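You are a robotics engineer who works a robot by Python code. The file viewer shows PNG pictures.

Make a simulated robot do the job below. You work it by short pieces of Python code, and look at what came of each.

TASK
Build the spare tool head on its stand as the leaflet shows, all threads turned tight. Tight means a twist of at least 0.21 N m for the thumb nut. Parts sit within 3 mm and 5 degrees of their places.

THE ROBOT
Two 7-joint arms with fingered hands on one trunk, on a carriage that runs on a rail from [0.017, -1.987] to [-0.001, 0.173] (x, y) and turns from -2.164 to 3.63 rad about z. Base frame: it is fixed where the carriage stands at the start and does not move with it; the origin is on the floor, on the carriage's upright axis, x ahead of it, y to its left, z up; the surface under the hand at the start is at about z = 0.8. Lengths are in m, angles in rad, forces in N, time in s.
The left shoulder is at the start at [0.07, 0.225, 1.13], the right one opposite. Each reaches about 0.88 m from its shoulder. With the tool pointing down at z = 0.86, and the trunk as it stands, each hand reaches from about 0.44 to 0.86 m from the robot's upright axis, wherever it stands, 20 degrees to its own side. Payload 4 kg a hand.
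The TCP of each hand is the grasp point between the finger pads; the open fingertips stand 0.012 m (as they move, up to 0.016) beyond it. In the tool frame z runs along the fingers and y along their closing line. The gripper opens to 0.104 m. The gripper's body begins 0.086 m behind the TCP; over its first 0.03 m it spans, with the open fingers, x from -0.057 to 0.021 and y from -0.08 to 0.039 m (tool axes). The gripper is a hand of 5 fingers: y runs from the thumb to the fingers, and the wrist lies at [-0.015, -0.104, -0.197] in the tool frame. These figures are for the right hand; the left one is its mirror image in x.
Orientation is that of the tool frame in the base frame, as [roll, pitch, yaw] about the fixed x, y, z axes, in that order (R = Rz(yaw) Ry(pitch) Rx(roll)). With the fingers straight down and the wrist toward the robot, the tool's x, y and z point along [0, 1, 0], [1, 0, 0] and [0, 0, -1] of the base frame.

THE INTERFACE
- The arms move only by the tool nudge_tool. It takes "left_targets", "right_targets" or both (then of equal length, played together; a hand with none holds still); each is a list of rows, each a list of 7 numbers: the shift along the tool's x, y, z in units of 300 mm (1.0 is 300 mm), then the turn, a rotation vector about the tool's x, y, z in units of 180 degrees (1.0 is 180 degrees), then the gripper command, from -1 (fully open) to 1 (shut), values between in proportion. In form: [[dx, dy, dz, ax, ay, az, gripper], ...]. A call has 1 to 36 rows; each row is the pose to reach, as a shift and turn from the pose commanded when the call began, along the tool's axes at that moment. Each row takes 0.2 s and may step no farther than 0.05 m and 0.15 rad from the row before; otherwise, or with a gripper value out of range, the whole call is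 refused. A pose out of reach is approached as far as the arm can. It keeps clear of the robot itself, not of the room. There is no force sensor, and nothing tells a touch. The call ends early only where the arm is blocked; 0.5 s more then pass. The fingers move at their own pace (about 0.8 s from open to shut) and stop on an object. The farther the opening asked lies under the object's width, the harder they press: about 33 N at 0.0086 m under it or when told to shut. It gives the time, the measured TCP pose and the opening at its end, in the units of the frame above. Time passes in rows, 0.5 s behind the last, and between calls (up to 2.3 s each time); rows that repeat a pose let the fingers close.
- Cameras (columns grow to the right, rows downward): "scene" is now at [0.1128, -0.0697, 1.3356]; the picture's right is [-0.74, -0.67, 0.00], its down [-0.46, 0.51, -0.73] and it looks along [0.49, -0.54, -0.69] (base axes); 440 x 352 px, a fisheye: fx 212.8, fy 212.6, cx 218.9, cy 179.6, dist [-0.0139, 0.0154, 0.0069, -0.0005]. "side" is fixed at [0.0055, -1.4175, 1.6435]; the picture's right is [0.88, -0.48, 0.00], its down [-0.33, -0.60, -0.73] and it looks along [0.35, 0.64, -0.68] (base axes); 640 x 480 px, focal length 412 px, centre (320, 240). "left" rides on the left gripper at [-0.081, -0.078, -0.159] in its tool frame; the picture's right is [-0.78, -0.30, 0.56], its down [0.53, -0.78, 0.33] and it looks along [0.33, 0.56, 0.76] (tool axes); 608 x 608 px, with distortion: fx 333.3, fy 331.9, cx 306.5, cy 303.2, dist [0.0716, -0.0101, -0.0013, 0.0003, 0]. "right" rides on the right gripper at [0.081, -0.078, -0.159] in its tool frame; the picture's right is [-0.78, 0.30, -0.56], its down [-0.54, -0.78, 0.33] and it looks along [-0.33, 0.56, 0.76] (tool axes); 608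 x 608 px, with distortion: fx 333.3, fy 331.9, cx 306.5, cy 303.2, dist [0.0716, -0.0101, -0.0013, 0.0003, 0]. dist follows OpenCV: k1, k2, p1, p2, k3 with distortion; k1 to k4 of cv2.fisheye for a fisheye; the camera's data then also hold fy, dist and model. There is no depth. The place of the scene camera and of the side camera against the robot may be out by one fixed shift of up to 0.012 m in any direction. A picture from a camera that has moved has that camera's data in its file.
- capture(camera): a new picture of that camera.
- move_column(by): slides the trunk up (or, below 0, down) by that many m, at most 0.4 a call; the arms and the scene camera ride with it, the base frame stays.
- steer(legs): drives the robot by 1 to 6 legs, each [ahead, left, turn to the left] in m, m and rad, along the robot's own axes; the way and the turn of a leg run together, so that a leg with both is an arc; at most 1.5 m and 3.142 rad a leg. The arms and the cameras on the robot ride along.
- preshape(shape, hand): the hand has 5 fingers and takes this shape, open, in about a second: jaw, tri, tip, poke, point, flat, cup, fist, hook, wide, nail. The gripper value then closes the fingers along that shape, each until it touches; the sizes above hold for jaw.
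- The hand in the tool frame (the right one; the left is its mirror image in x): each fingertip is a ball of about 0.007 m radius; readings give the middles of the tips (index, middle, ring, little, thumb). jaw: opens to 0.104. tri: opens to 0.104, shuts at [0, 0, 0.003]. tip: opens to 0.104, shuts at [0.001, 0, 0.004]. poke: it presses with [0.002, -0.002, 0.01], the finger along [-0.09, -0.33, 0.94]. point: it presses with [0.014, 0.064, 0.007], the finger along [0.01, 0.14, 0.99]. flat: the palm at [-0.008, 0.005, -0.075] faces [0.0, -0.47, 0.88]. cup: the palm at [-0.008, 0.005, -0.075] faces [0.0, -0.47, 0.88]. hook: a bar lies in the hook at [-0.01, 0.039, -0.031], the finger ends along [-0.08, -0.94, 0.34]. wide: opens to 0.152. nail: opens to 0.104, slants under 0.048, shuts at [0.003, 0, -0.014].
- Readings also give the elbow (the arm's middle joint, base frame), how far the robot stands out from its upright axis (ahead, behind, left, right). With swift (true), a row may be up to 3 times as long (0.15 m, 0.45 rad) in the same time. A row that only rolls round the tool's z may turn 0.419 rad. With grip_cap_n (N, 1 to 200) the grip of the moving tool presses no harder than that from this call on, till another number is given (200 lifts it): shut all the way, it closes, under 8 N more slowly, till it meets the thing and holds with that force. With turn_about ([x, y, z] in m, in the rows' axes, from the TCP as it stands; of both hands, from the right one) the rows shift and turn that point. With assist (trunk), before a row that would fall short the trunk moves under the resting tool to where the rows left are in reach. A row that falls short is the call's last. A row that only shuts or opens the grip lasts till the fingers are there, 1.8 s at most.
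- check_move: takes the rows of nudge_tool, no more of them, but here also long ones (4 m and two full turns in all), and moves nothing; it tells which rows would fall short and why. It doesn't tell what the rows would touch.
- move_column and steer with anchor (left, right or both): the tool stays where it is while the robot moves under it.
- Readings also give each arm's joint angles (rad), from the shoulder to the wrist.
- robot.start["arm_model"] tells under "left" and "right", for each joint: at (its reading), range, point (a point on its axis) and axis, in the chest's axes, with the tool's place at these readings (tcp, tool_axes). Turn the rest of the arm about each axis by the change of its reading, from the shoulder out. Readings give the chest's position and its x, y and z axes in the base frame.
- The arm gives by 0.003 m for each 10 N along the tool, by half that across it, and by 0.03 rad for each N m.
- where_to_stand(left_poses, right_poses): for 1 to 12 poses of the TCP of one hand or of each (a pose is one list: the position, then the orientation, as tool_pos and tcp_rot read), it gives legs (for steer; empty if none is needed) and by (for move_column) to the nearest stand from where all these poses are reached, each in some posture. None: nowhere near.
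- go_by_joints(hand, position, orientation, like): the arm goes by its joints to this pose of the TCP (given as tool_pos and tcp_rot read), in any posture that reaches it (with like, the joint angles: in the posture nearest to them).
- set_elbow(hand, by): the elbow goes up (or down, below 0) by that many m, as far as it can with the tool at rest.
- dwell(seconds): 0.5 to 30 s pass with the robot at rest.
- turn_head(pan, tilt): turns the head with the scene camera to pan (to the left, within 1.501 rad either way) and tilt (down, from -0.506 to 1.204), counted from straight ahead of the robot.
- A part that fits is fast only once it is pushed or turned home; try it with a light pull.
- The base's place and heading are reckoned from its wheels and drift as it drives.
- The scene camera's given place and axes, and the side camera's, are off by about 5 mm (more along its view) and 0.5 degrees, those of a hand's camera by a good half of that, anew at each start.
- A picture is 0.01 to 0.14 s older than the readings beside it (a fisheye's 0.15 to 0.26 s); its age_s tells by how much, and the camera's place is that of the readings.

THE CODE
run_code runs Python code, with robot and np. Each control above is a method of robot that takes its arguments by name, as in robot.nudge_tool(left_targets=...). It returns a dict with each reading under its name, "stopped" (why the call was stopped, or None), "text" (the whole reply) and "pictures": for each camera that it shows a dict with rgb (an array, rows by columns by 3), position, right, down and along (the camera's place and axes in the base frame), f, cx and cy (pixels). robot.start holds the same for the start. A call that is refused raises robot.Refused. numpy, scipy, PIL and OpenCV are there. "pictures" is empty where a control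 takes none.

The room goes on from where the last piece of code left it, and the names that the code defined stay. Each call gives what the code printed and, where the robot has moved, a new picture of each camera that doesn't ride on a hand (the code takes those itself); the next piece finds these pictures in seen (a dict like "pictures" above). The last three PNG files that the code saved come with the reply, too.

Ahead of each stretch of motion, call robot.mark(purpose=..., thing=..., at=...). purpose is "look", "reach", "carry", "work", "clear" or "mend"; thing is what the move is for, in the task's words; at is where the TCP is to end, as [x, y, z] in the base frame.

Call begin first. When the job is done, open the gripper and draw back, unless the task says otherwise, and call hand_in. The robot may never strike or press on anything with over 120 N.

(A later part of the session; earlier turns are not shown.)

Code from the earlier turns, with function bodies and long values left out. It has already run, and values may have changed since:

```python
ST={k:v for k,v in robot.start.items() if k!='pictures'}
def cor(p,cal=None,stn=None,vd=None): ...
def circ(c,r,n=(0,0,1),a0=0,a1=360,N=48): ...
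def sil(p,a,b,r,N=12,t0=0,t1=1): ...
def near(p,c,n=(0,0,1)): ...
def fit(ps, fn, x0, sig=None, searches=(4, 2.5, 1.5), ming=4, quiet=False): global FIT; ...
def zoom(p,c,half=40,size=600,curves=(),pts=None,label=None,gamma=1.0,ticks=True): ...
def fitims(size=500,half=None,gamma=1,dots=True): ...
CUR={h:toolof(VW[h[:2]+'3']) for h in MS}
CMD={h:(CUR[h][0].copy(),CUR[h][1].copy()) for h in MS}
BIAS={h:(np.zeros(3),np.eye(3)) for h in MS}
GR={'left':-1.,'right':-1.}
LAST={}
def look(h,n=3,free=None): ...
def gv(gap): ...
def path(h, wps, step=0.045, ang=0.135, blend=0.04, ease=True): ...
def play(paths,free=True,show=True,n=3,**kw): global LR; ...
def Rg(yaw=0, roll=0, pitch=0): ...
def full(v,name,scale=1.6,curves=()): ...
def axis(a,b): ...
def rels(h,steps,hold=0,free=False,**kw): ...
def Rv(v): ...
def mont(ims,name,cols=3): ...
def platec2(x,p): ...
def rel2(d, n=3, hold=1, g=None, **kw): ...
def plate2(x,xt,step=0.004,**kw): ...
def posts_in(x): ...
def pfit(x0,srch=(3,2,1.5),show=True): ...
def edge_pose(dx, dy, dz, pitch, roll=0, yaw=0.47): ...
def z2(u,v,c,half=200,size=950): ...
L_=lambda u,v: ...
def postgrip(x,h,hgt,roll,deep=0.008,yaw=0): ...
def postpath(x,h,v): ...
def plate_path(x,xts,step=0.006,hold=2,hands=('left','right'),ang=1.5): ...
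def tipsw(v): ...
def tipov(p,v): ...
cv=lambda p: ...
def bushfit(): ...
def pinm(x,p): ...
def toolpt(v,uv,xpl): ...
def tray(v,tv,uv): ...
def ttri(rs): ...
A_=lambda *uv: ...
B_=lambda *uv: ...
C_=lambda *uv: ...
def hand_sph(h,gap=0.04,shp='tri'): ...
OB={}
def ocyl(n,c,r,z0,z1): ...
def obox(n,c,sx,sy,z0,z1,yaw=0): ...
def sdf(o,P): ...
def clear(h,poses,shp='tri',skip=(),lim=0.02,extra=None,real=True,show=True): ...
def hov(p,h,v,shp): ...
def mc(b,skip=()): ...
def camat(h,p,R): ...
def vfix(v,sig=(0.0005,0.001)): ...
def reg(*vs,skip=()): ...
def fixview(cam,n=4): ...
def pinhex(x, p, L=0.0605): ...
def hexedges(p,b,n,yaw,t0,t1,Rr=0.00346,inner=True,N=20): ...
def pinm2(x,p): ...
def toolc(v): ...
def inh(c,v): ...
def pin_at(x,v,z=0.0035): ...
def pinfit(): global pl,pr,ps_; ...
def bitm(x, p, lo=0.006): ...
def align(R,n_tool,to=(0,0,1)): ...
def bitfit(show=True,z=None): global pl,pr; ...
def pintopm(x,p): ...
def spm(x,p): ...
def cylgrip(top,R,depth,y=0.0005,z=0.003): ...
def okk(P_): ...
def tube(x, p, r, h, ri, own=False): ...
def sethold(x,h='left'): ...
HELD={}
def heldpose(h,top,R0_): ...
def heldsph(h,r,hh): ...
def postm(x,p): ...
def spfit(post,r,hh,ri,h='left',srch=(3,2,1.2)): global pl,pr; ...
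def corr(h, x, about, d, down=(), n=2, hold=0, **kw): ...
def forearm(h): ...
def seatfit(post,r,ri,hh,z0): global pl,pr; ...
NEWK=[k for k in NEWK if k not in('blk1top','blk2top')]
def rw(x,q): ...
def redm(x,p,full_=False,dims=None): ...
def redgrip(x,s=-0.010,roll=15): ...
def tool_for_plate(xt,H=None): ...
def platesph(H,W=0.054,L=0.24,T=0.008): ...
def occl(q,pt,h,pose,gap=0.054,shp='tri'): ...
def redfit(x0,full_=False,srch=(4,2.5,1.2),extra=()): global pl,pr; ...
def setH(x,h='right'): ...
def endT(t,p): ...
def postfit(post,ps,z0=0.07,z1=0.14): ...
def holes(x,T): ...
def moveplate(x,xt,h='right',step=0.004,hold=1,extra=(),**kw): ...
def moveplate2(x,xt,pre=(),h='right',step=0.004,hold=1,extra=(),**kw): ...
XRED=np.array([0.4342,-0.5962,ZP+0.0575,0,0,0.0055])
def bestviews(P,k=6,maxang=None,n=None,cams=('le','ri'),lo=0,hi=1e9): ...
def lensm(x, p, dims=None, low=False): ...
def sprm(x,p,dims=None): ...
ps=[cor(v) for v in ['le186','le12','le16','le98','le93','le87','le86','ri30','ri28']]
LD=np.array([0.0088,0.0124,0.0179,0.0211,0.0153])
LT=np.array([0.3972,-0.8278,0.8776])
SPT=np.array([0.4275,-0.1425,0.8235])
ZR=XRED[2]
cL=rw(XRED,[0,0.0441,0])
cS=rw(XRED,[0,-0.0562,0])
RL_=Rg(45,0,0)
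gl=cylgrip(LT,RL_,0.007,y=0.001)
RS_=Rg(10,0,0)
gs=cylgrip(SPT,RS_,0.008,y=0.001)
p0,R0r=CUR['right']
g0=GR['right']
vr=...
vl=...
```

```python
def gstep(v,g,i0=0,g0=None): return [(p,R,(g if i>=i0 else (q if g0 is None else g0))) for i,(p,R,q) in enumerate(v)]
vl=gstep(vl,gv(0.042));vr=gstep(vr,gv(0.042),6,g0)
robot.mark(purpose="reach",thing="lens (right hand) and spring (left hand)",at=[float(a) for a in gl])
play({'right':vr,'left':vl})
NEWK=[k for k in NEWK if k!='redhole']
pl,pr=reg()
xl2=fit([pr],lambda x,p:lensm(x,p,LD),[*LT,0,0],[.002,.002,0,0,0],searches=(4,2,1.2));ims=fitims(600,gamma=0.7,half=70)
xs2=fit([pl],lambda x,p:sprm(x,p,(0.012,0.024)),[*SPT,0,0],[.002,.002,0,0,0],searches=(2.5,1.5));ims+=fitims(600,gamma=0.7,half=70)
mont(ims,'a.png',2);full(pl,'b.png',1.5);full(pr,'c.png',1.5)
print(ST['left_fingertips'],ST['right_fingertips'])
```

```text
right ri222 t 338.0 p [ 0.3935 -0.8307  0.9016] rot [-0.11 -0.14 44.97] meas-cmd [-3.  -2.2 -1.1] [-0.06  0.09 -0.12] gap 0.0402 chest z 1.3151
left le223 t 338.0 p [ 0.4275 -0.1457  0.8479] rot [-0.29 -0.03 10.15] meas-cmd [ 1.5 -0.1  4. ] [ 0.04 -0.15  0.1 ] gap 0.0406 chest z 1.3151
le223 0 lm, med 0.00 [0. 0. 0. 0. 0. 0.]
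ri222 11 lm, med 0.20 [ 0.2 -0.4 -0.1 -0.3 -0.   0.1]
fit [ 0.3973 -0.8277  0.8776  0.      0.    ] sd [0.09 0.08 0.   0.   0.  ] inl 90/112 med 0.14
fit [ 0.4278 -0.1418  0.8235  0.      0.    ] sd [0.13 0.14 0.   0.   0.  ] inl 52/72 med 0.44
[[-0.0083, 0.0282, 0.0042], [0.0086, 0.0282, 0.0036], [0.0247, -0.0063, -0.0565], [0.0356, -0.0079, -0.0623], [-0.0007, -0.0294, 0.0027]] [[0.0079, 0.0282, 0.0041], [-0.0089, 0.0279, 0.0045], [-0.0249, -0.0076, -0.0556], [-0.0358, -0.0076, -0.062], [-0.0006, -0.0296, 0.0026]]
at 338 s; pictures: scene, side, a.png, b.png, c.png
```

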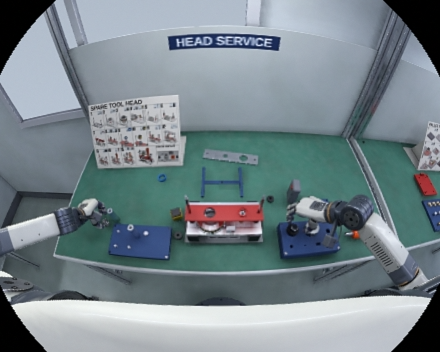

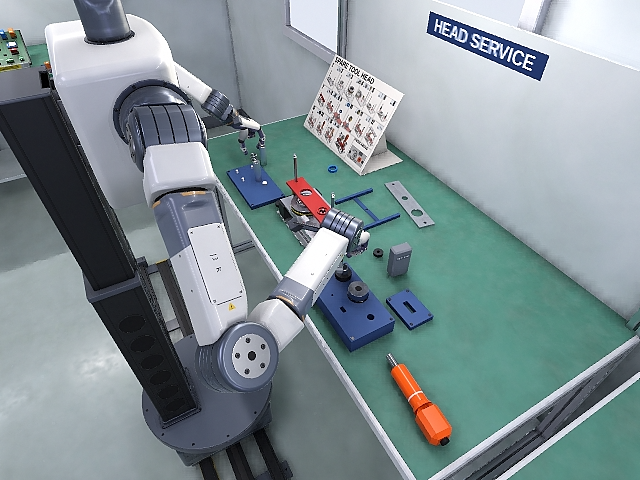

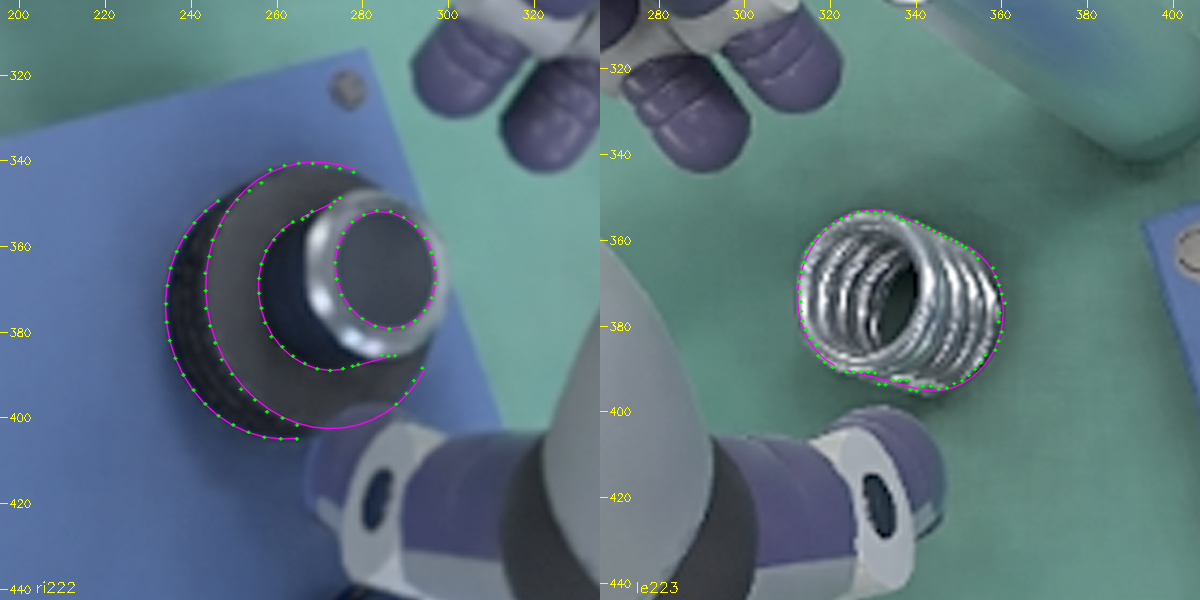

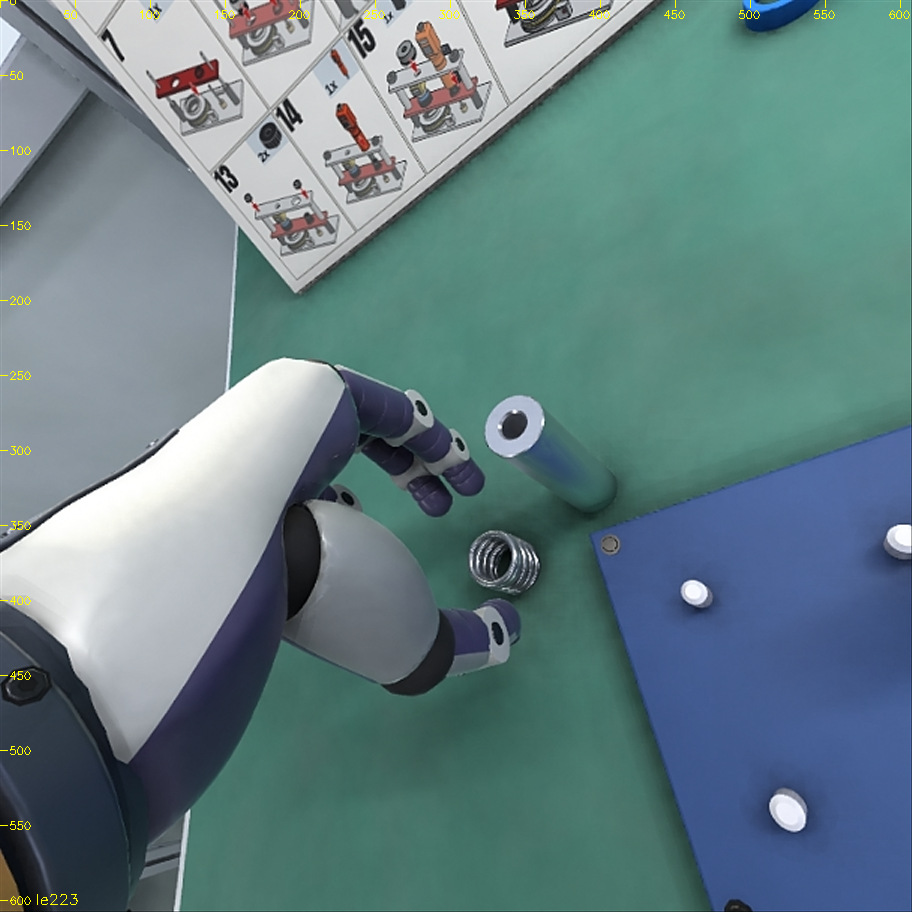

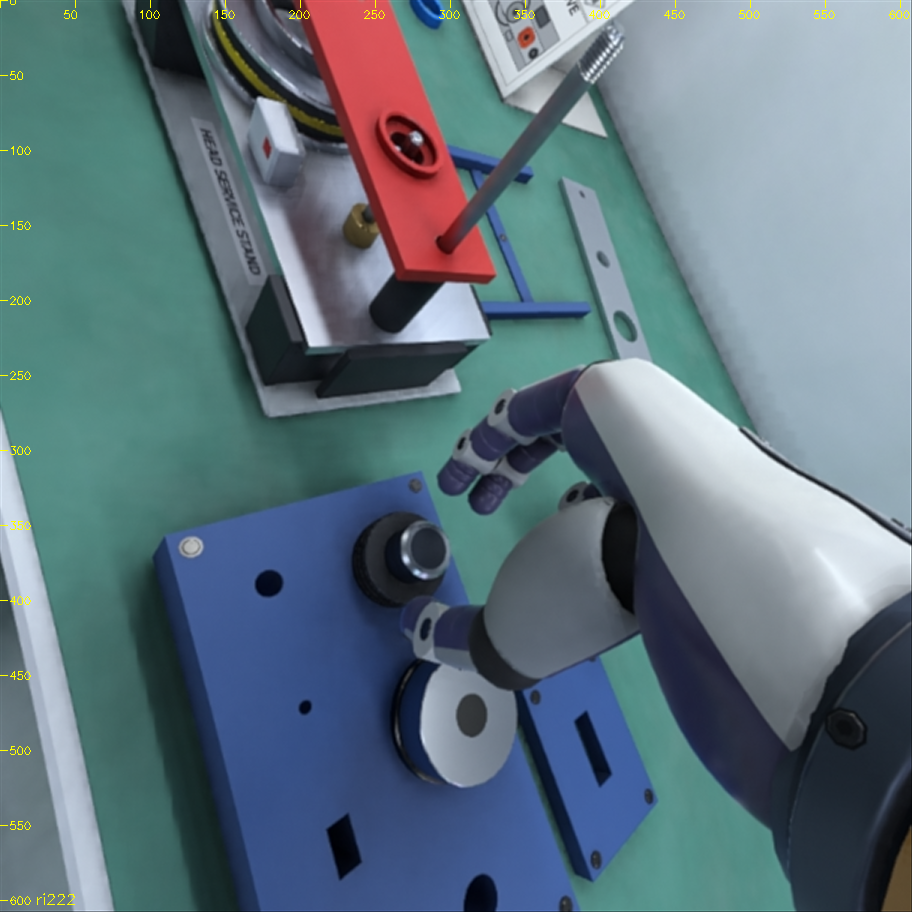

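```python
LT[:2]=xl2[:2];SPT[:2]=xs2[:2]
gl=cylgrip(LT,RL_,0.008,y=0.001);gs=cylgrip(SPT,RS_,0.009,y=0.001)
vr=path('right',[(gl+[0,0,0.018],RL_,None,0.012),(gl,RL_,None,0.01)],blend=0.005);vl=path('left',[(gs+[0,0,0.02],RS_,None,0.012),(gs,RS_,None,0.01)],blend=0.005)
play({'right':vr,'left':vl})
pl,pr=reg()
print((CUR['right'][0]-gl)*1000,(toolc(LAST['right'])[0]-gl)*1000,(CUR['left'][0]-gs)*1000)
xl2=fit([pr],lambda x,p:lensm(x,p,LD),[*LT,0,0],[.002,.002,0,0,0],searches=(4,2,1.2));ims=fitims(600,gamma=0.7,half=70)
xs2=fit([pl],lambda x,p:sprm(x,p,(0.012,0.024)),[*SPT,0,0],[.002,.002,0,0,0],searches=(2.5,1.5));ims+=fitims(600,gamma=0.7,half=70)
mont(ims,'a.png',2)
for h,xx in (('right',xl2),('left',xs2)):
    tc,Rc=toolc(LAST[h]);print(h,Rc.T@(xx[:3]-tc)*1000)
```

```text
right ri224 t 339.2 p [ 0.3975 -0.8279  0.8737] rot [-0.1  -0.06 44.98] meas-cmd [-2.1 -1.7  0.1] [-0.09 -0.03 -0.13] gap 0.0402 chest z 1.3151
left le225 t 339.2 p [ 0.4269 -0.1406  0.8179] rot [ 0.11 -0.06 10.11] meas-cmd [1.7 1.2 4.4] [ 0.16 -0.2   0.2 ] gap 0.0406 chest z 1.3151
le225 0 lm, med 0.00 [0. 0. 0. 0. 0. 0.]
ri224 11 lm, med 0.28 [-0.4 -0.6  0.5  0.4 -0.5  0.5]
[0.8826 0.5142 1.1227] [0.8988 1.4301 0.662 ] [0.1328 1.3092 0.4099]
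fit [ 0.3974 -0.8278  0.8776  0.      0.    ] sd [0.09 0.09 0.   0.   0.  ] inl 70/112 med 0.12
fit [ 0.427  -0.1414  0.8235  0.      0.    ] sd [0.12 0.13 0.   0.   0.  ] inl 40/72 med 0.47
right [-0.5073 -0.6557 -4.3382]
left [-0.7286 -0.0537 -5.5916]
at 339 s; pictures: scene, side, a.png
```

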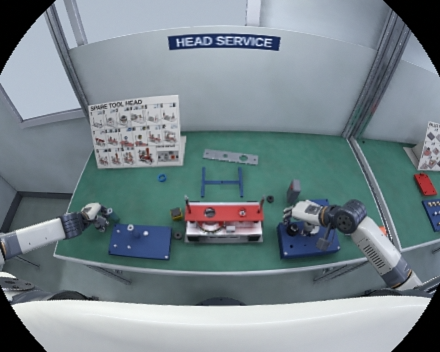

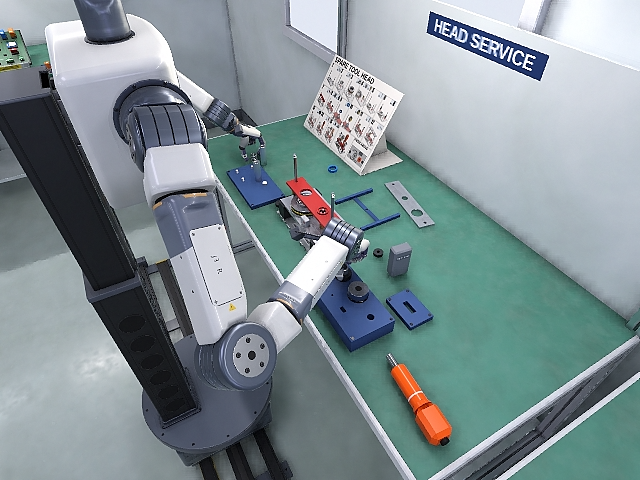

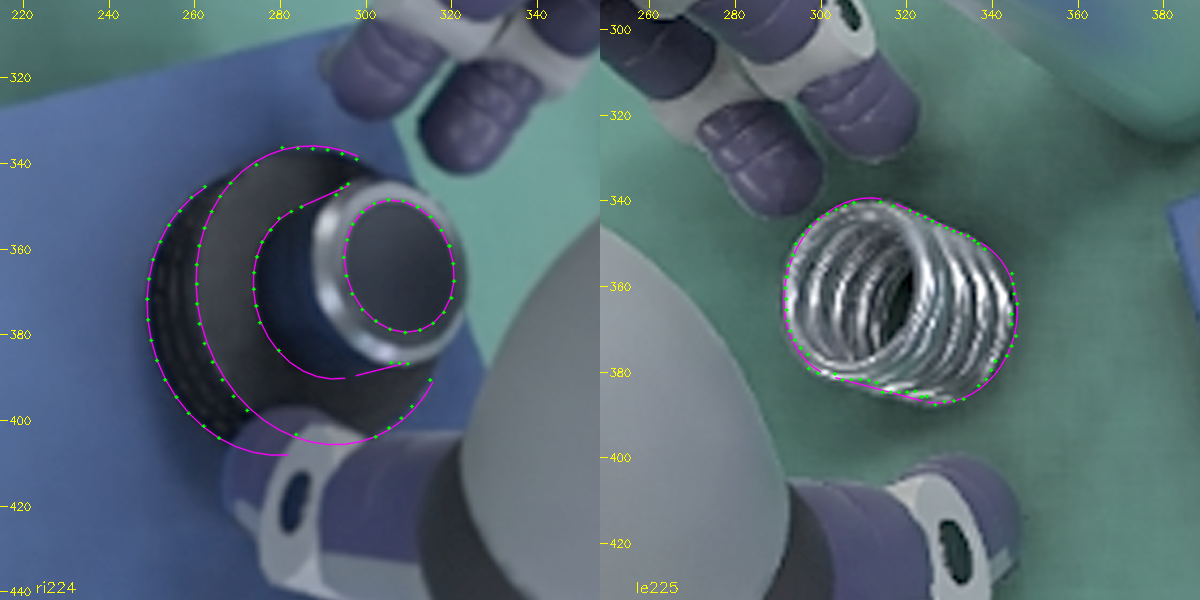

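```python
play({h:[(CMD[h][0],CMD[h][1],1.0)] for h in ('left','right')},free=False,grip_cap_n=10)
print(ST['left_fingertips'],ST['right_fingertips'])
pl,pr=reg()
xl2=fit([pr],lambda x,p:lensm(x,p,LD),[*LT,0,0],[.002,.002,0,0.02,0.02],searches=(4,2,1.2));ims=fitims(600,gamma=0.7,half=70)
xs2=fit([pl],lambda x,p:sprm(x,p,(0.012,0.024)),[*SPT,0,0],[.002,.002,0,0.02,0.02],searches=(2.5,1.5));ims+=fitims(600,gamma=0.7,half=70)
sethold(xl2,'right');sethold(xs2,'left')
if 0.012<ST['right_finger_gap']<0.026 and 0.01<ST['left_finger_gap']<0.026:
    robot.mark(purpose="carry",thing="lens and spring",at=[0.434,-0.552,0.945])
    play({h:[(CMD[h][0]+[0,0,z],CMD[h][1],1.0) for z in (0.004,0.011,0.019,0.028,0.038,0.046)] for h in ('left','right')},free=True)
    pl,pr=reg()
    for h,p in (('right',pr),('left',pl)):
        tc,Rc=toolc(LAST[h]);ims.append(zoom(p,tc+Rc@HELD[h][0]-[0,0,0.015],70,600,gamma=0.7))
mont(ims,'a.png',2)
```

```text
left le226 t 340.8 p [ 0.4267 -0.1408  0.8182] rot [ 0.15 -0.08 10.08] meas-cmd [1.4 1.  4.7] [ 0.19 -0.21  0.18] gap 0.0162 chest z 1.3151
right ri227 t 340.8 p [ 0.397  -0.8282  0.8741] rot [-0.11 -0.06 44.97] meas-cmd [-2.6 -2.   0.5] [-0.09 -0.03 -0.14] gap 0.0195 chest z 1.3151
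[[-0.0088, 0.015, 0.0048], [0.0086, 0.0143, 0.0033], [0.0238, -0.0072, -0.0583], [0.0358, -0.0079, -0.0639], [-0.0001, -0.0176, 0.0029]] [[0.0088, 0.0152, 0.0036], [-0.0088, 0.0172, 0.0036], [-0.0252, -0.0072, -0.0563], [-0.0358, -0.0076, -0.062], [0.0, -0.0196, 0.0028]]
le226 0 lm, med 0.00 [0. 0. 0. 0. 0. 0.]
ri227 11 lm, med 0.26 [-0.4 -0.7  0.3  0.3 -0.3  0.5]
fit [ 0.3976 -0.8282  0.8776  0.0032  0.0012] sd [0.12 0.11 0.   7.24 7.41] inl 74/112 med 0.10
fit [ 0.4273 -0.1419  0.8235  0.0042 -0.0047] sd [ 0.24  0.26  0.   16.7  18.4 ] inl 24/72 med 0.54
in hand [-1.0139 -0.1998 -3.7088] [-0.0028  0.0044 -1.    ] tilt [0.1814 0.069 ]
in hand [-1.229   0.371  -5.3337] [-0.0028  0.0046 -1.    ] tilt [ 0.2394 -0.2692]
left le228 t 342.4 p [ 0.4279 -0.1401  0.863 ] rot [ 0.2  -0.04 10.13] meas-cmd [2.6 1.7 3.5] [ 0.24 -0.16  0.23] gap 0.0162 chest z 1.315
right ri229 t 342.4 p [ 0.3998 -0.8274  0.9204] rot [-0.14 -0.03 45.01] meas-cmd [ 0.2 -1.2  0.8] [-0.13 -0.03 -0.11] gap 0.0181 chest z 1.315
le228 0 lm, med 0.00 [0. 0. 0. 0. 0. 0.]
ri229 13 lm, med 0.22 [-0.3 -0.1  0.1 -0.1  0.3  0.4]
at 342 s; pictures: scene, side, a.png
```

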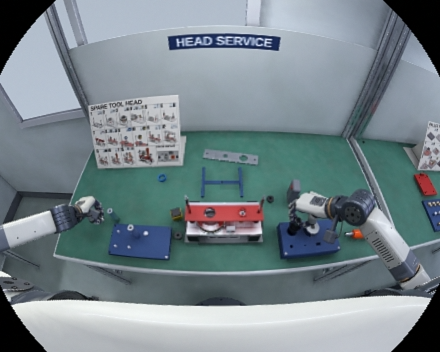

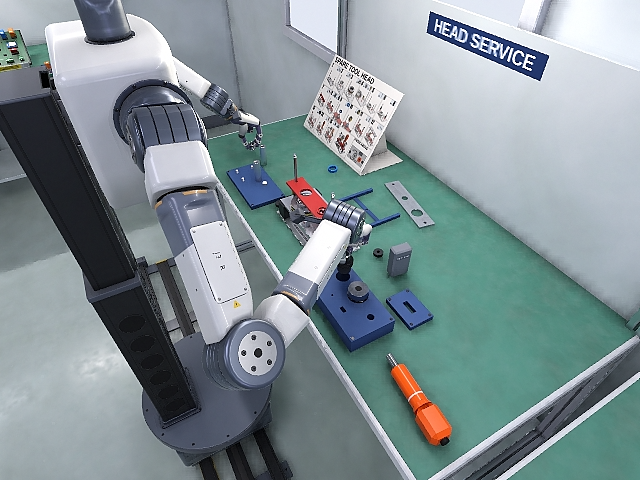

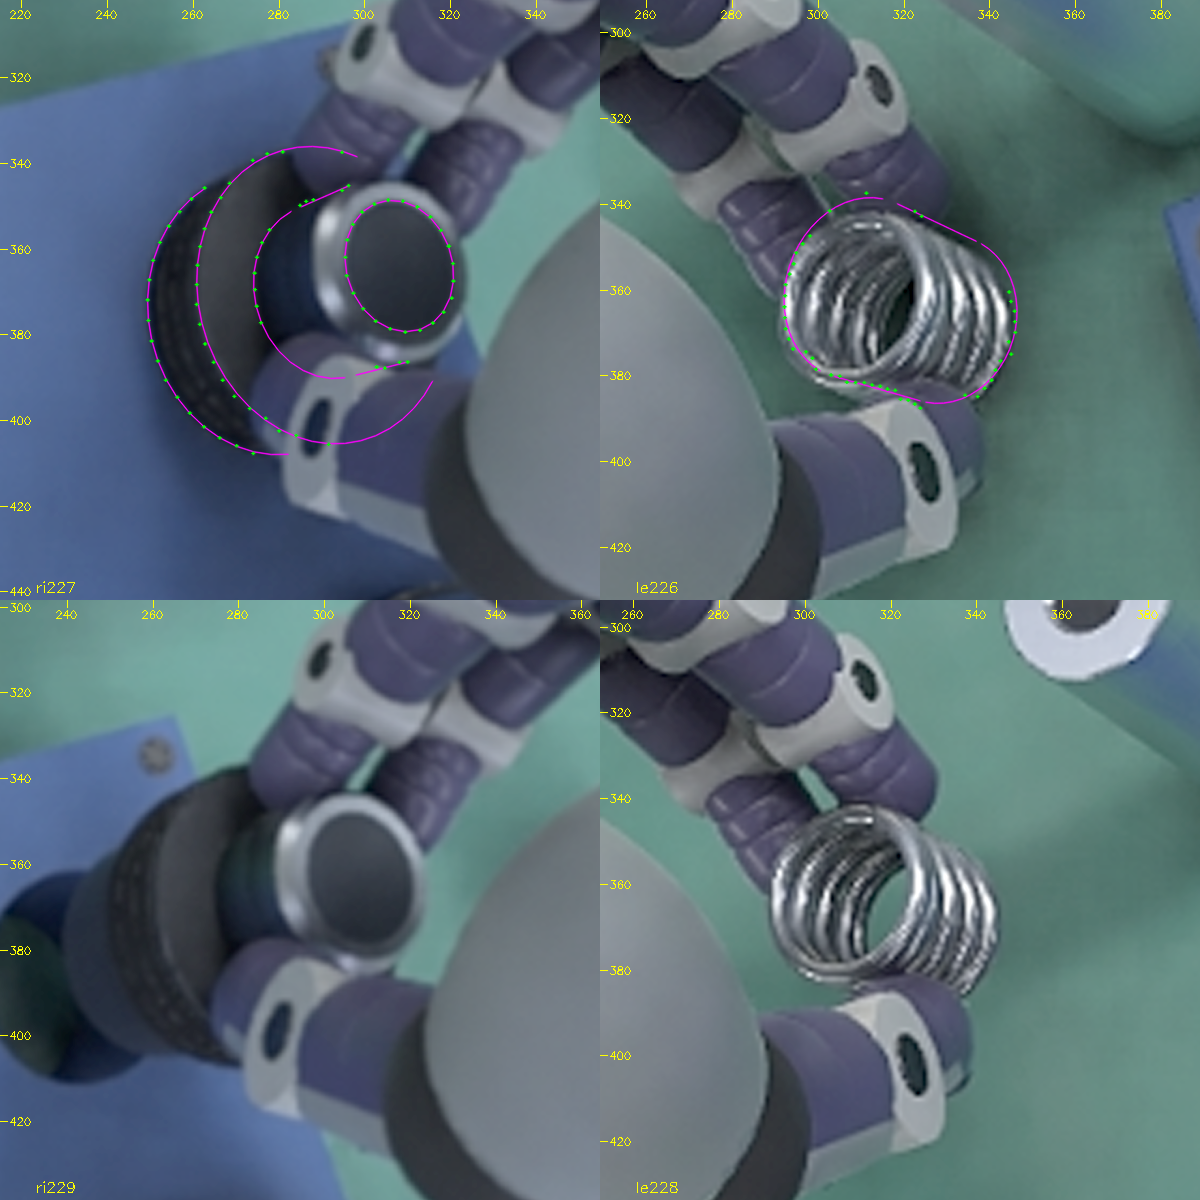

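```python
def lensm2(x,p,low=None):
    c=x[:3];n=axis(x[3],x[4]);a=near(p,c,n);ri,rs,hs,rb,hb=LD;rl,hl=low if low is not None else x[5:7];b=c-n*(hs+hb)
    o=[circ(c,ri,n,N=24),circ(c-n*hs,rs,n,a0=a-50,a1=a+50,N=12),circ(c-n*hs,rb,n,a0=a-80,a1=a+80,N=26),circ(b,rb,n,a0=a-75,a1=a+75,N=20),circ(b-n*hl,rl,n,a0=a-70,a1=a+70,N=24)]
    if p['cam']!='right': o+=sil(p,b,b-n*hl,rl,10,0.3,0.9)+sil(p,c-n*hs,b,rb,8,0.1,0.9)
    return o
tc,Rc=toolc(LAST['right']);c0=tc+Rc@HELD['right'][0]
xl=fit([pr],lensm2,[*c0,0,0,0.0178,0.02],[.002,.002,.0005,.02,.02,0.0003,.005],searches=(5,2.5,1.2));mont(fitims(900,gamma=0.6),'a.png')
sethold(xl,'right')
for k in ('lens','stub','spring'): OB.pop(k,None)
def cylsph(h,parts):
    c,n=HELD[h];u=np.cross(n,[0,1,0]);u/=np.linalg.norm(u);w=np.cross(n,u);o=[]
    for r,z0,z1 in parts:
        for z in np.linspace(z0+0.002,z1-0.002,max(2,int((z1-z0)/0.006))):
            for a in np.linspace(0,2*np.pi,12,endpoint=False): o.append([*(c-n*z+(r-0.002)*(np.cos(a)*u+np.sin(a)*w)),0.002])
    return np.array(o)
LP=[(0.0211,0.018,0.033),(0.018,0.033,0.033+xl[6])]
pH,RH=heldpose('right',cL+[0,0,0.0332+xl[6]+0.005],Rg(15,0,0));print(pH)
vr=path('right',[(np.array([0.395,-0.815,1.0]),None,None),(np.array([0.37,-0.70,1.035]),Rg(32,0,0),None),(pH+[-0.012,-0.02,0.055],RH,None),(pH+[0,0,0.02],RH,None,0.03),(pH,RH,None,0.015)],blend=0.04)
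OBSL=(np.array([0.56,-0.34,1.0]),Rg(-85,-15,15))
vl=path('left',[(CUR['left'][0]+[0,0,0.085],None,None),(OBSL[0]+[-0.04,0.07,0.0],Rg(-60,-10,10),None),(OBSL[0],OBSL[1],None)],blend=0.05)
clear('right',[(p,R,gv(0.02)) for p,R,g in vr],real=False,extra=cylsph('right',LP),lim=0.03);clear('left',[(p,R,gv(0.02)) for p,R,g in vl],real=False,extra=cylsph('left',[(0.012,0,0.024)]),lim=0.03);okk({'right':vr,'left':vl});print(len(vr),len(vl))
```

```text
fit [ 0.4003 -0.8277  0.9243  0.016  -0.0023  0.0177  0.0218] sd [0.32 0.12 0.43 9.17 4.89 0.26 0.99] inl 77/106 med 0.13
in hand [-0.7911  0.0975 -3.9931] [-0.0154  0.0106 -0.9998] tilt [ 0.9185 -0.1291]
[ 0.4337 -0.5514  0.9713]
right clear: {'red': (np.float64(5.2), 'held', 11), 'ring2': (np.float64(29.7), 'held', 11)}
left clear: {'sil2': (np.float64(23.6), 'index', 0)}
every row is in reach
12 16
at 342 s; pictures: scene, side, a.png
```

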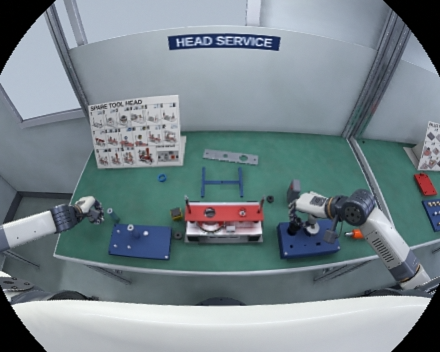

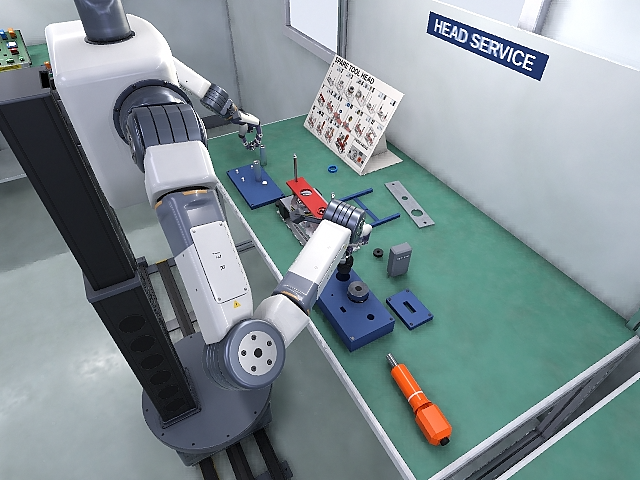

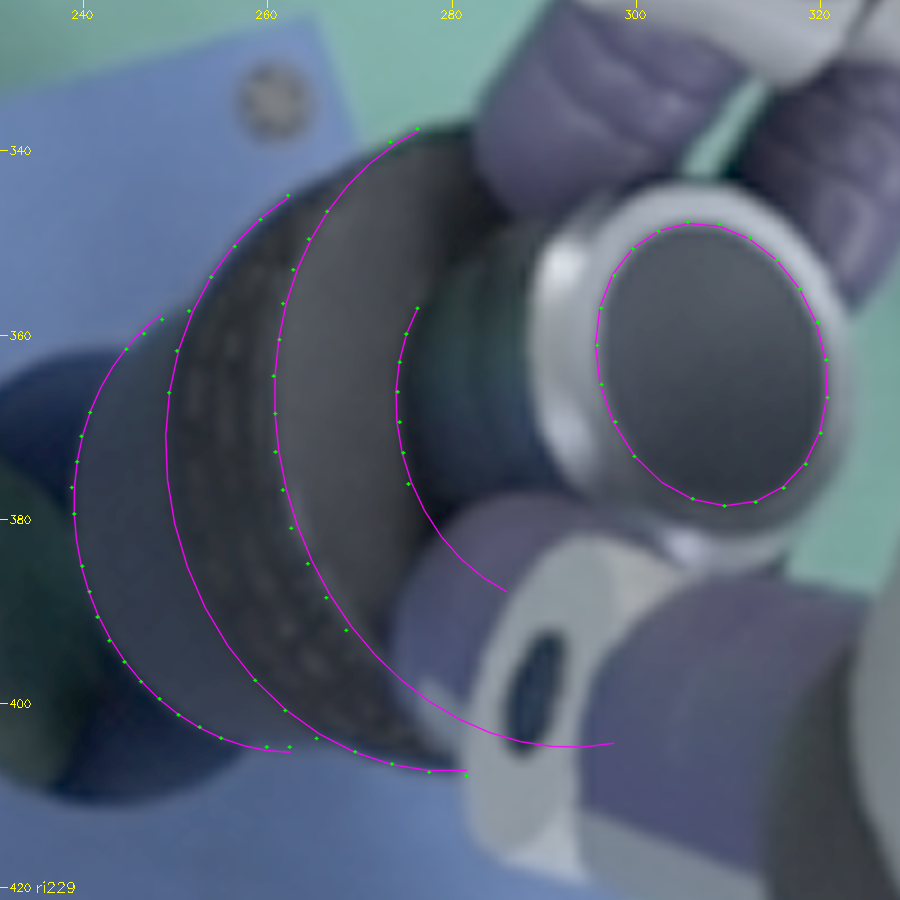

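```python
LOW=(0.0178,0.022);pH=pH+[0,0,0.003]
vr=path('right',[(np.array([0.395,-0.815,1.0]),None,None),(np.array([0.37,-0.70,1.035]),Rg(32,0,0),None),(pH+[-0.012,-0.02,0.055],RH,None),(pH+[0,0,0.02],RH,None,0.03),(pH,RH,None,0.015)],blend=0.04,step=0.038)
play({'right':vr,'left':vl})
def lensfit(free_low=False):
    global pl,pr
    pl,pr=reg();tc,Rc=toolc(LAST['right']);c,n=HELD['right'];n=Rc@n
    x=fit([pl,pr],lensm2,[*(tc+Rc@c),n[0]/n[2],n[1]/n[2],*LOW],[.002,.002,.002,.02,.02,0.0003*free_low,.003*free_low],searches=(4,2.5,1.2));ims=fitims(600,gamma=0.6,half=60)
    y=fit([pl,pr],lambda y,p:[circ(np.r_[y[:2],ZR],0.0184,N=50)],cL[:2],[.0007,.0007],searches=(2,1.2));ims+=fitims(600,gamma=0.7,half=60)
    b=x[:3]-axis(x[3],x[4])*(0.0332+x[6]);e=b-np.r_[y,ZR];print('bottom-hole',e*1000,'tilt',np.degrees(x[3:5]),'hole-nom',(y-cL[:2])*1000);mont(ims,'a.png',2);return x,y,e
xl,yl,e=lensfit(True)
```

```text
right ri230 t 346.1 p [ 0.4344 -0.55    0.9731] rot [-0.87 -0.19 15.25] meas-cmd [ 0.9  0.2 -0.4] [-0.22  0.37  0.14] gap 0.0182 chest z 1.3157
left le231 t 346.1 p [ 0.5557 -0.3407  0.9986] rot [-15.84 -14.31 -81.17] meas-cmd [-1.7  1.   2.1] [0.36 0.19 0.01] gap 0.0161 chest z 1.3157
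le231 12 lm, med 0.37 [-0.4 -0.3  0.2 -0.  -0.7  0.3]
ri230 11 lm, med 0.31 [-0.1 -0.2 -0.4  0.2  0.1  0.5]
fit [ 0.4341 -0.5501  0.978   0.0042  0.0051  0.0174  0.0218] sd [0.13 0.14 0.17 4.95 5.21 0.2  0.47] inl 148/248 med 0.19
fit [ 0.4342 -0.552 ] sd [0.16 0.16] inl 44/100 med 0.18
bottom-hole [-0.3601  1.6488  7.791 ] tilt [0.2422 0.2922] hole-nom [0.2684 0.0625]
at 346 s; pictures: scene, side, a.png
```

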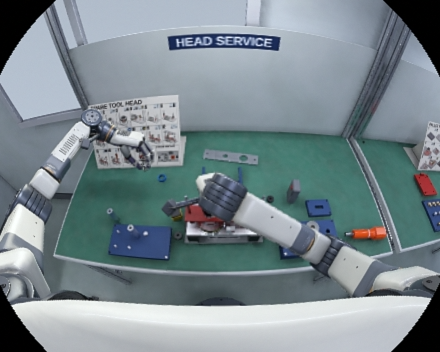

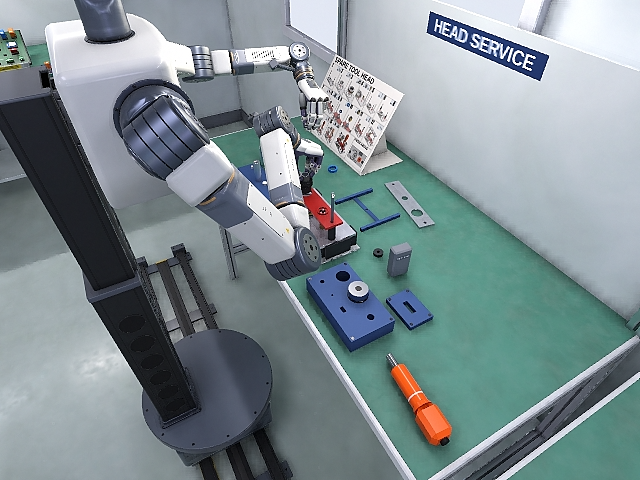

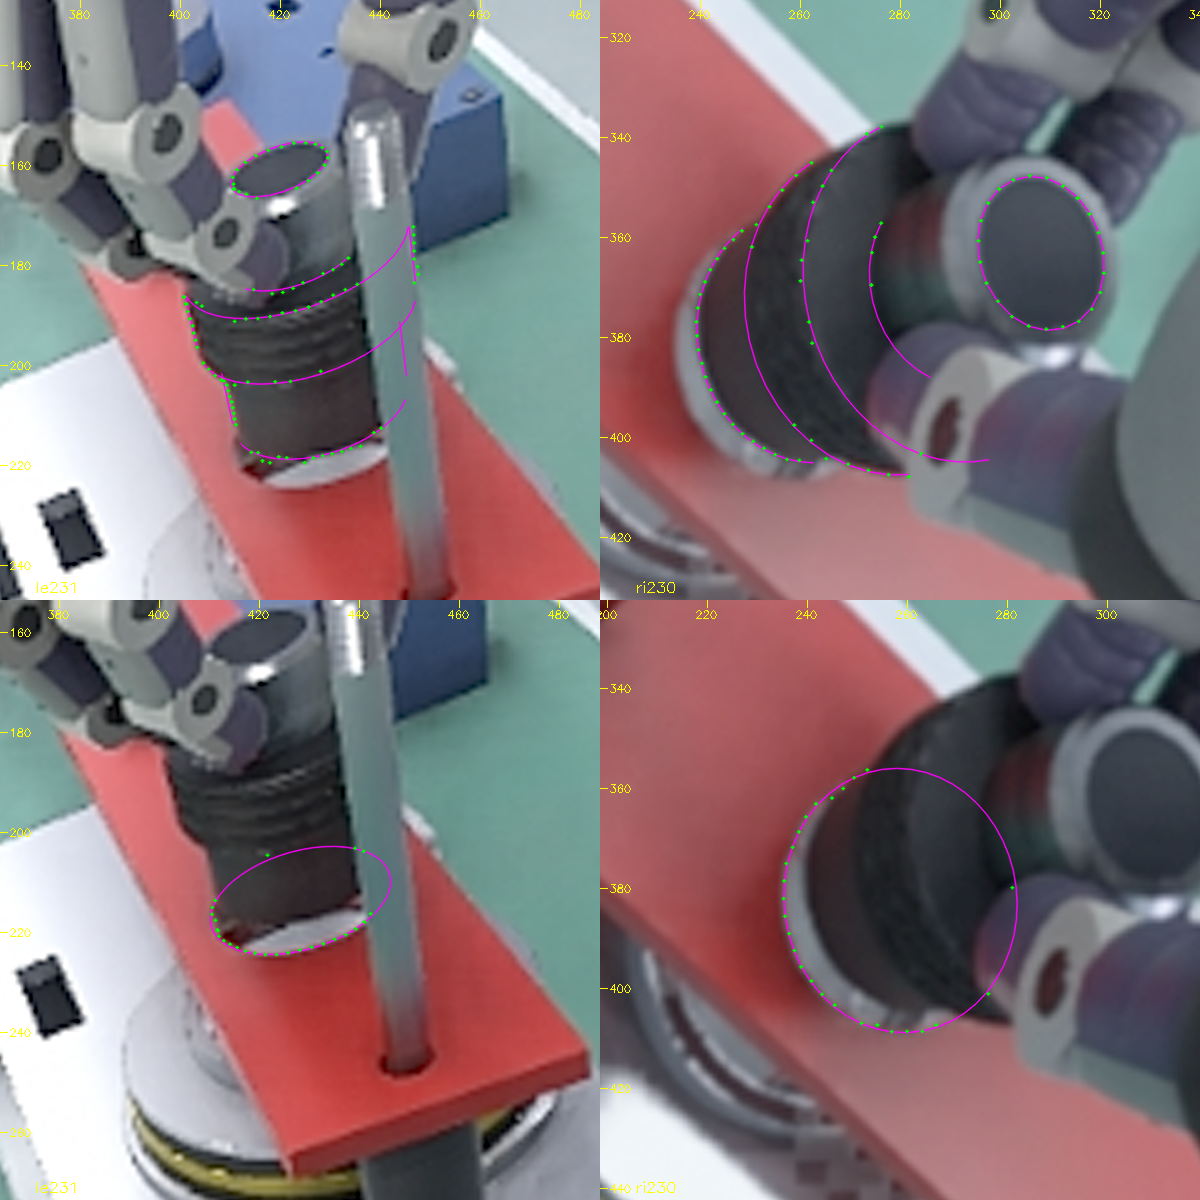

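```python
LOW=(0.0176,0.0218)
b=xl[:3]-axis(xl[3],xl[4])*0.055
corr('right',xl,b,[-e[0],-e[1]*0.85,-0.003],down=[((0,0,-0.009),4)],hold=1)
xl,yl,e=lensfit()
```

```text
right ri232 t 347.7 p [ 0.4347 -0.552   0.9619] rot [-0.59 -0.96 15.13] meas-cmd [ 1.1 -0.2  0.4] [-0.05 -0.05  0.02] gap 0.0182 chest z 1.3157
le231 11 lm, med 0.25 [-0.4 -0.3  0.2  0.1 -0.8  0.3]
ri232 7 lm, med 0.24 [-1.1 -0.4 -0.1  1.  -1.6 -0.1]
fit [ 0.4325 -0.55    0.9691 -0.0285  0.0374  0.0176  0.0218] sd [0.17 0.18 0.23 4.69 5.25 0.   0.  ] inl 100/248 med 0.40
fit [ 0.4343 -0.5523] sd [0.14 0.15] inl 50/100 med 0.13
bottom-hole [-0.2707  0.2061 -1.1152] tilt [-1.6354  2.145 ] hole-nom [ 0.3666 -0.2039]
at 348 s; pictures: scene, side, a.png
```

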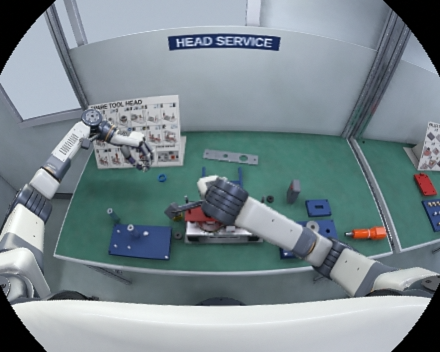

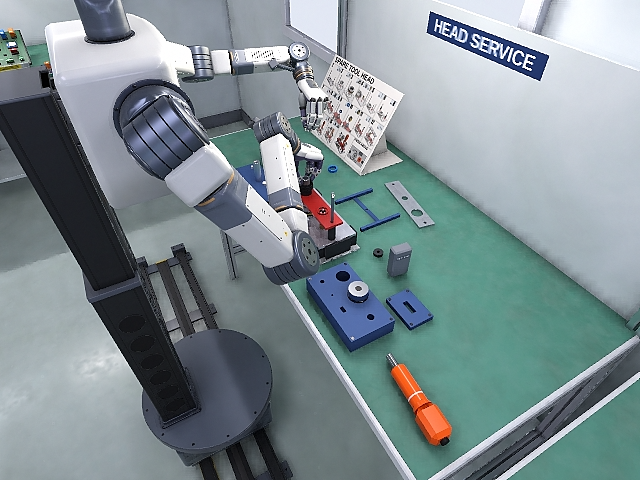

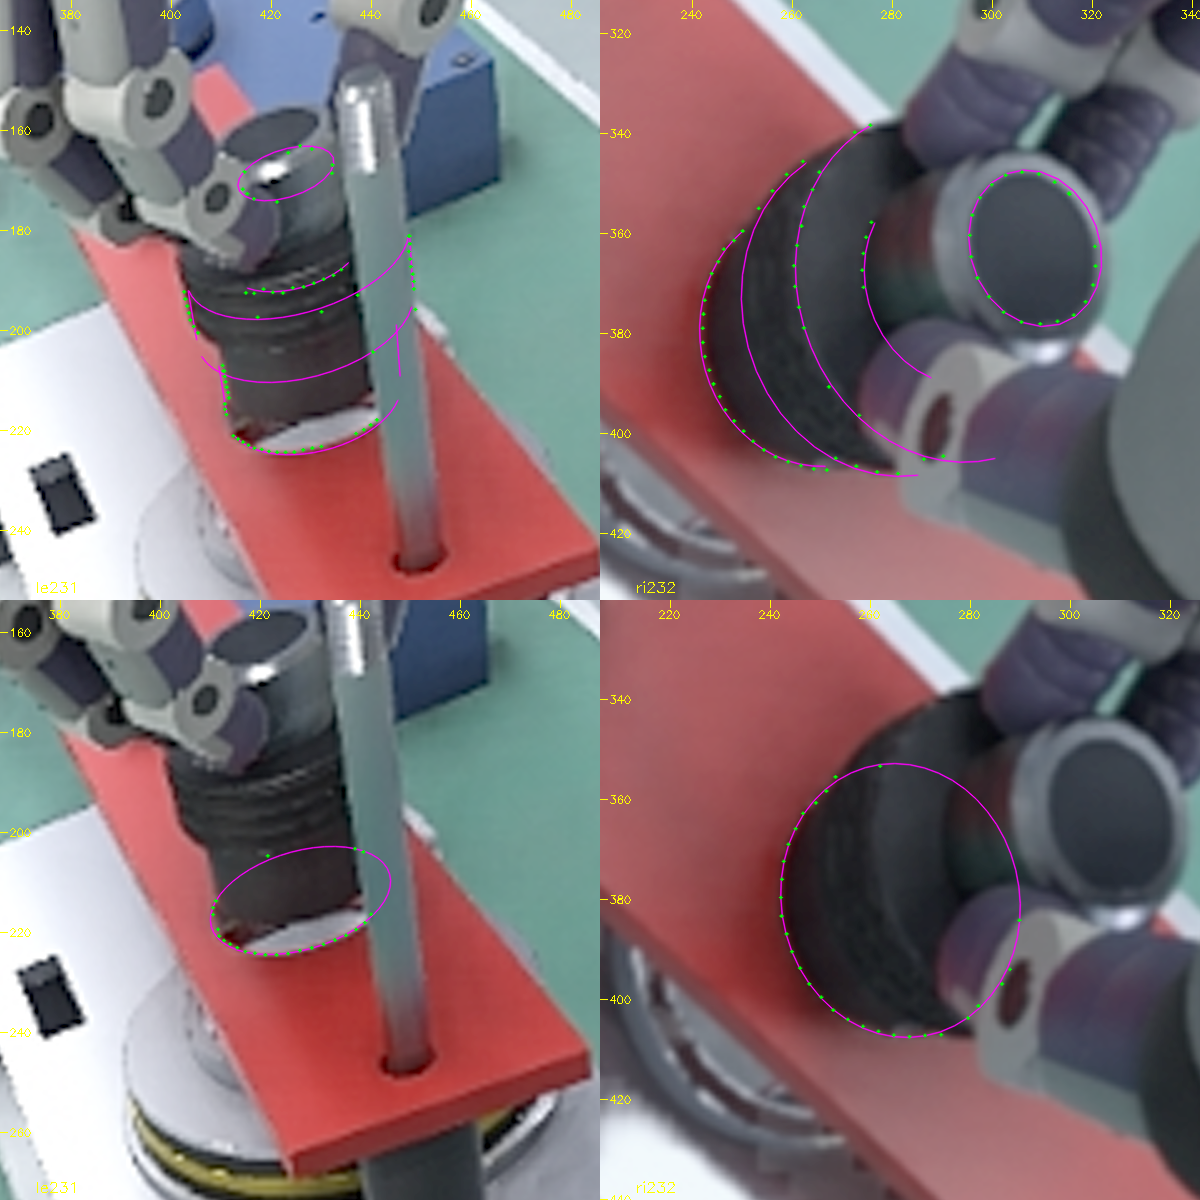

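```python
look('left');xl,yl,e=lensfit()
if e[2]<-2.5 and np.hypot(xl[3],xl[4])<0.04:
    dz=xl[2]-(ZR+0.0332)+0.0008;print(dz)
    rels('right',[((0,0,-(dz-0.003)),4),((0,0,-0.003),2)],hold=1)
    look('left');xl,yl,e=lensfit();print((xl[2]-ZR)*1000)
```

```text
le233 11 lm, med 0.39 [-0.6 -0.2  0.2  0.1 -0.4  0. ]
ri232 12 lm, med 0.16 [-1.1 -0.5 -0.1  1.1 -1.8 -0.4]
fit [ 0.4346 -0.5512  0.9655 -0.0079  0.0088  0.0176  0.0218] sd [0.13 0.15 0.18 5.   7.72 0.   0.  ] inl 106/248 med 0.18
fit [ 0.4343 -0.5524] sd [0.15 0.16] inl 54/100 med 0.23
bottom-hole [ 0.7147  0.667  -4.7854] tilt [-0.4528  0.5022] hole-nom [ 0.3559 -0.2497]
at 348 s; pictures: a.png
```

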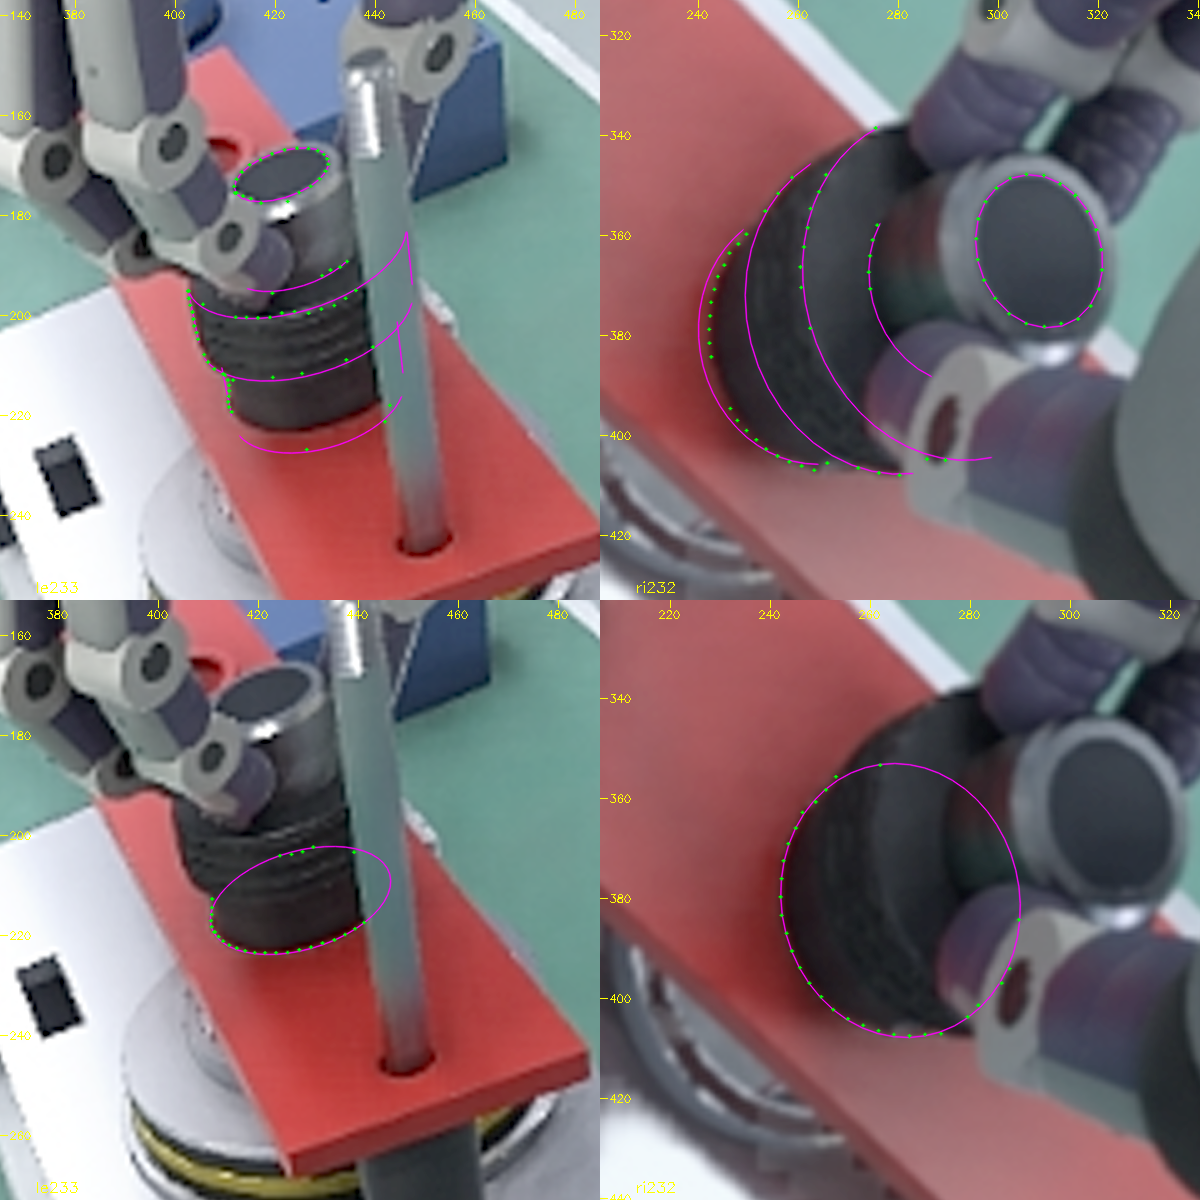

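```python
dz=xl[2]-(ZR+0.0332)+0.0012;print(dz)
rels('right',[((-0.0003,-0.0004,-(dz-0.003)),4),((0,0,-0.003),2)],hold=1)
look('left');pl,pr=reg();tc,Rc=toolc(LAST['right'])
xl=fit([pl,pr],lambda x,p:lensm2(x,p,LOW)[:4],[*(tc+Rc@HELD['right'][0]),0,0],[.002,.002,.002,.02,.02],searches=(4,2.5,1.2));mont(fitims(800,gamma=0.6,half=55),'a.png');print((xl[2]-ZR)*1000);sethold(xl,'right')
```

```text
0.01821078447549742
right ri234 t 349.1 p [ 0.4326 -0.5533  0.9462] rot [-0.53 -1.01 15.17] meas-cmd [-0.8 -1.1  2.9] [ 0.02 -0.1   0.06] gap 0.0191 chest z 1.3161
le235 8 lm, med 0.34 [-0.4 -0.6  0.2  0.8 -0.5 -0.4]
ri234 8 lm, med 0.21 [-0.9 -0.8  0.4  0.9 -1.1 -0.2]
fit [ 0.433  -0.5529  0.9495 -0.0003  0.0023] sd [0.14 0.15 0.19 7.03 7.3 ] inl 109/164 med 0.17
34.20033497878061
in hand [-0.9564 -0.1303 -3.9553] [-0.006   0.0181 -0.9998] tilt [-0.0173  0.1321]
at 349 s; pictures: scene, side, a.png
```

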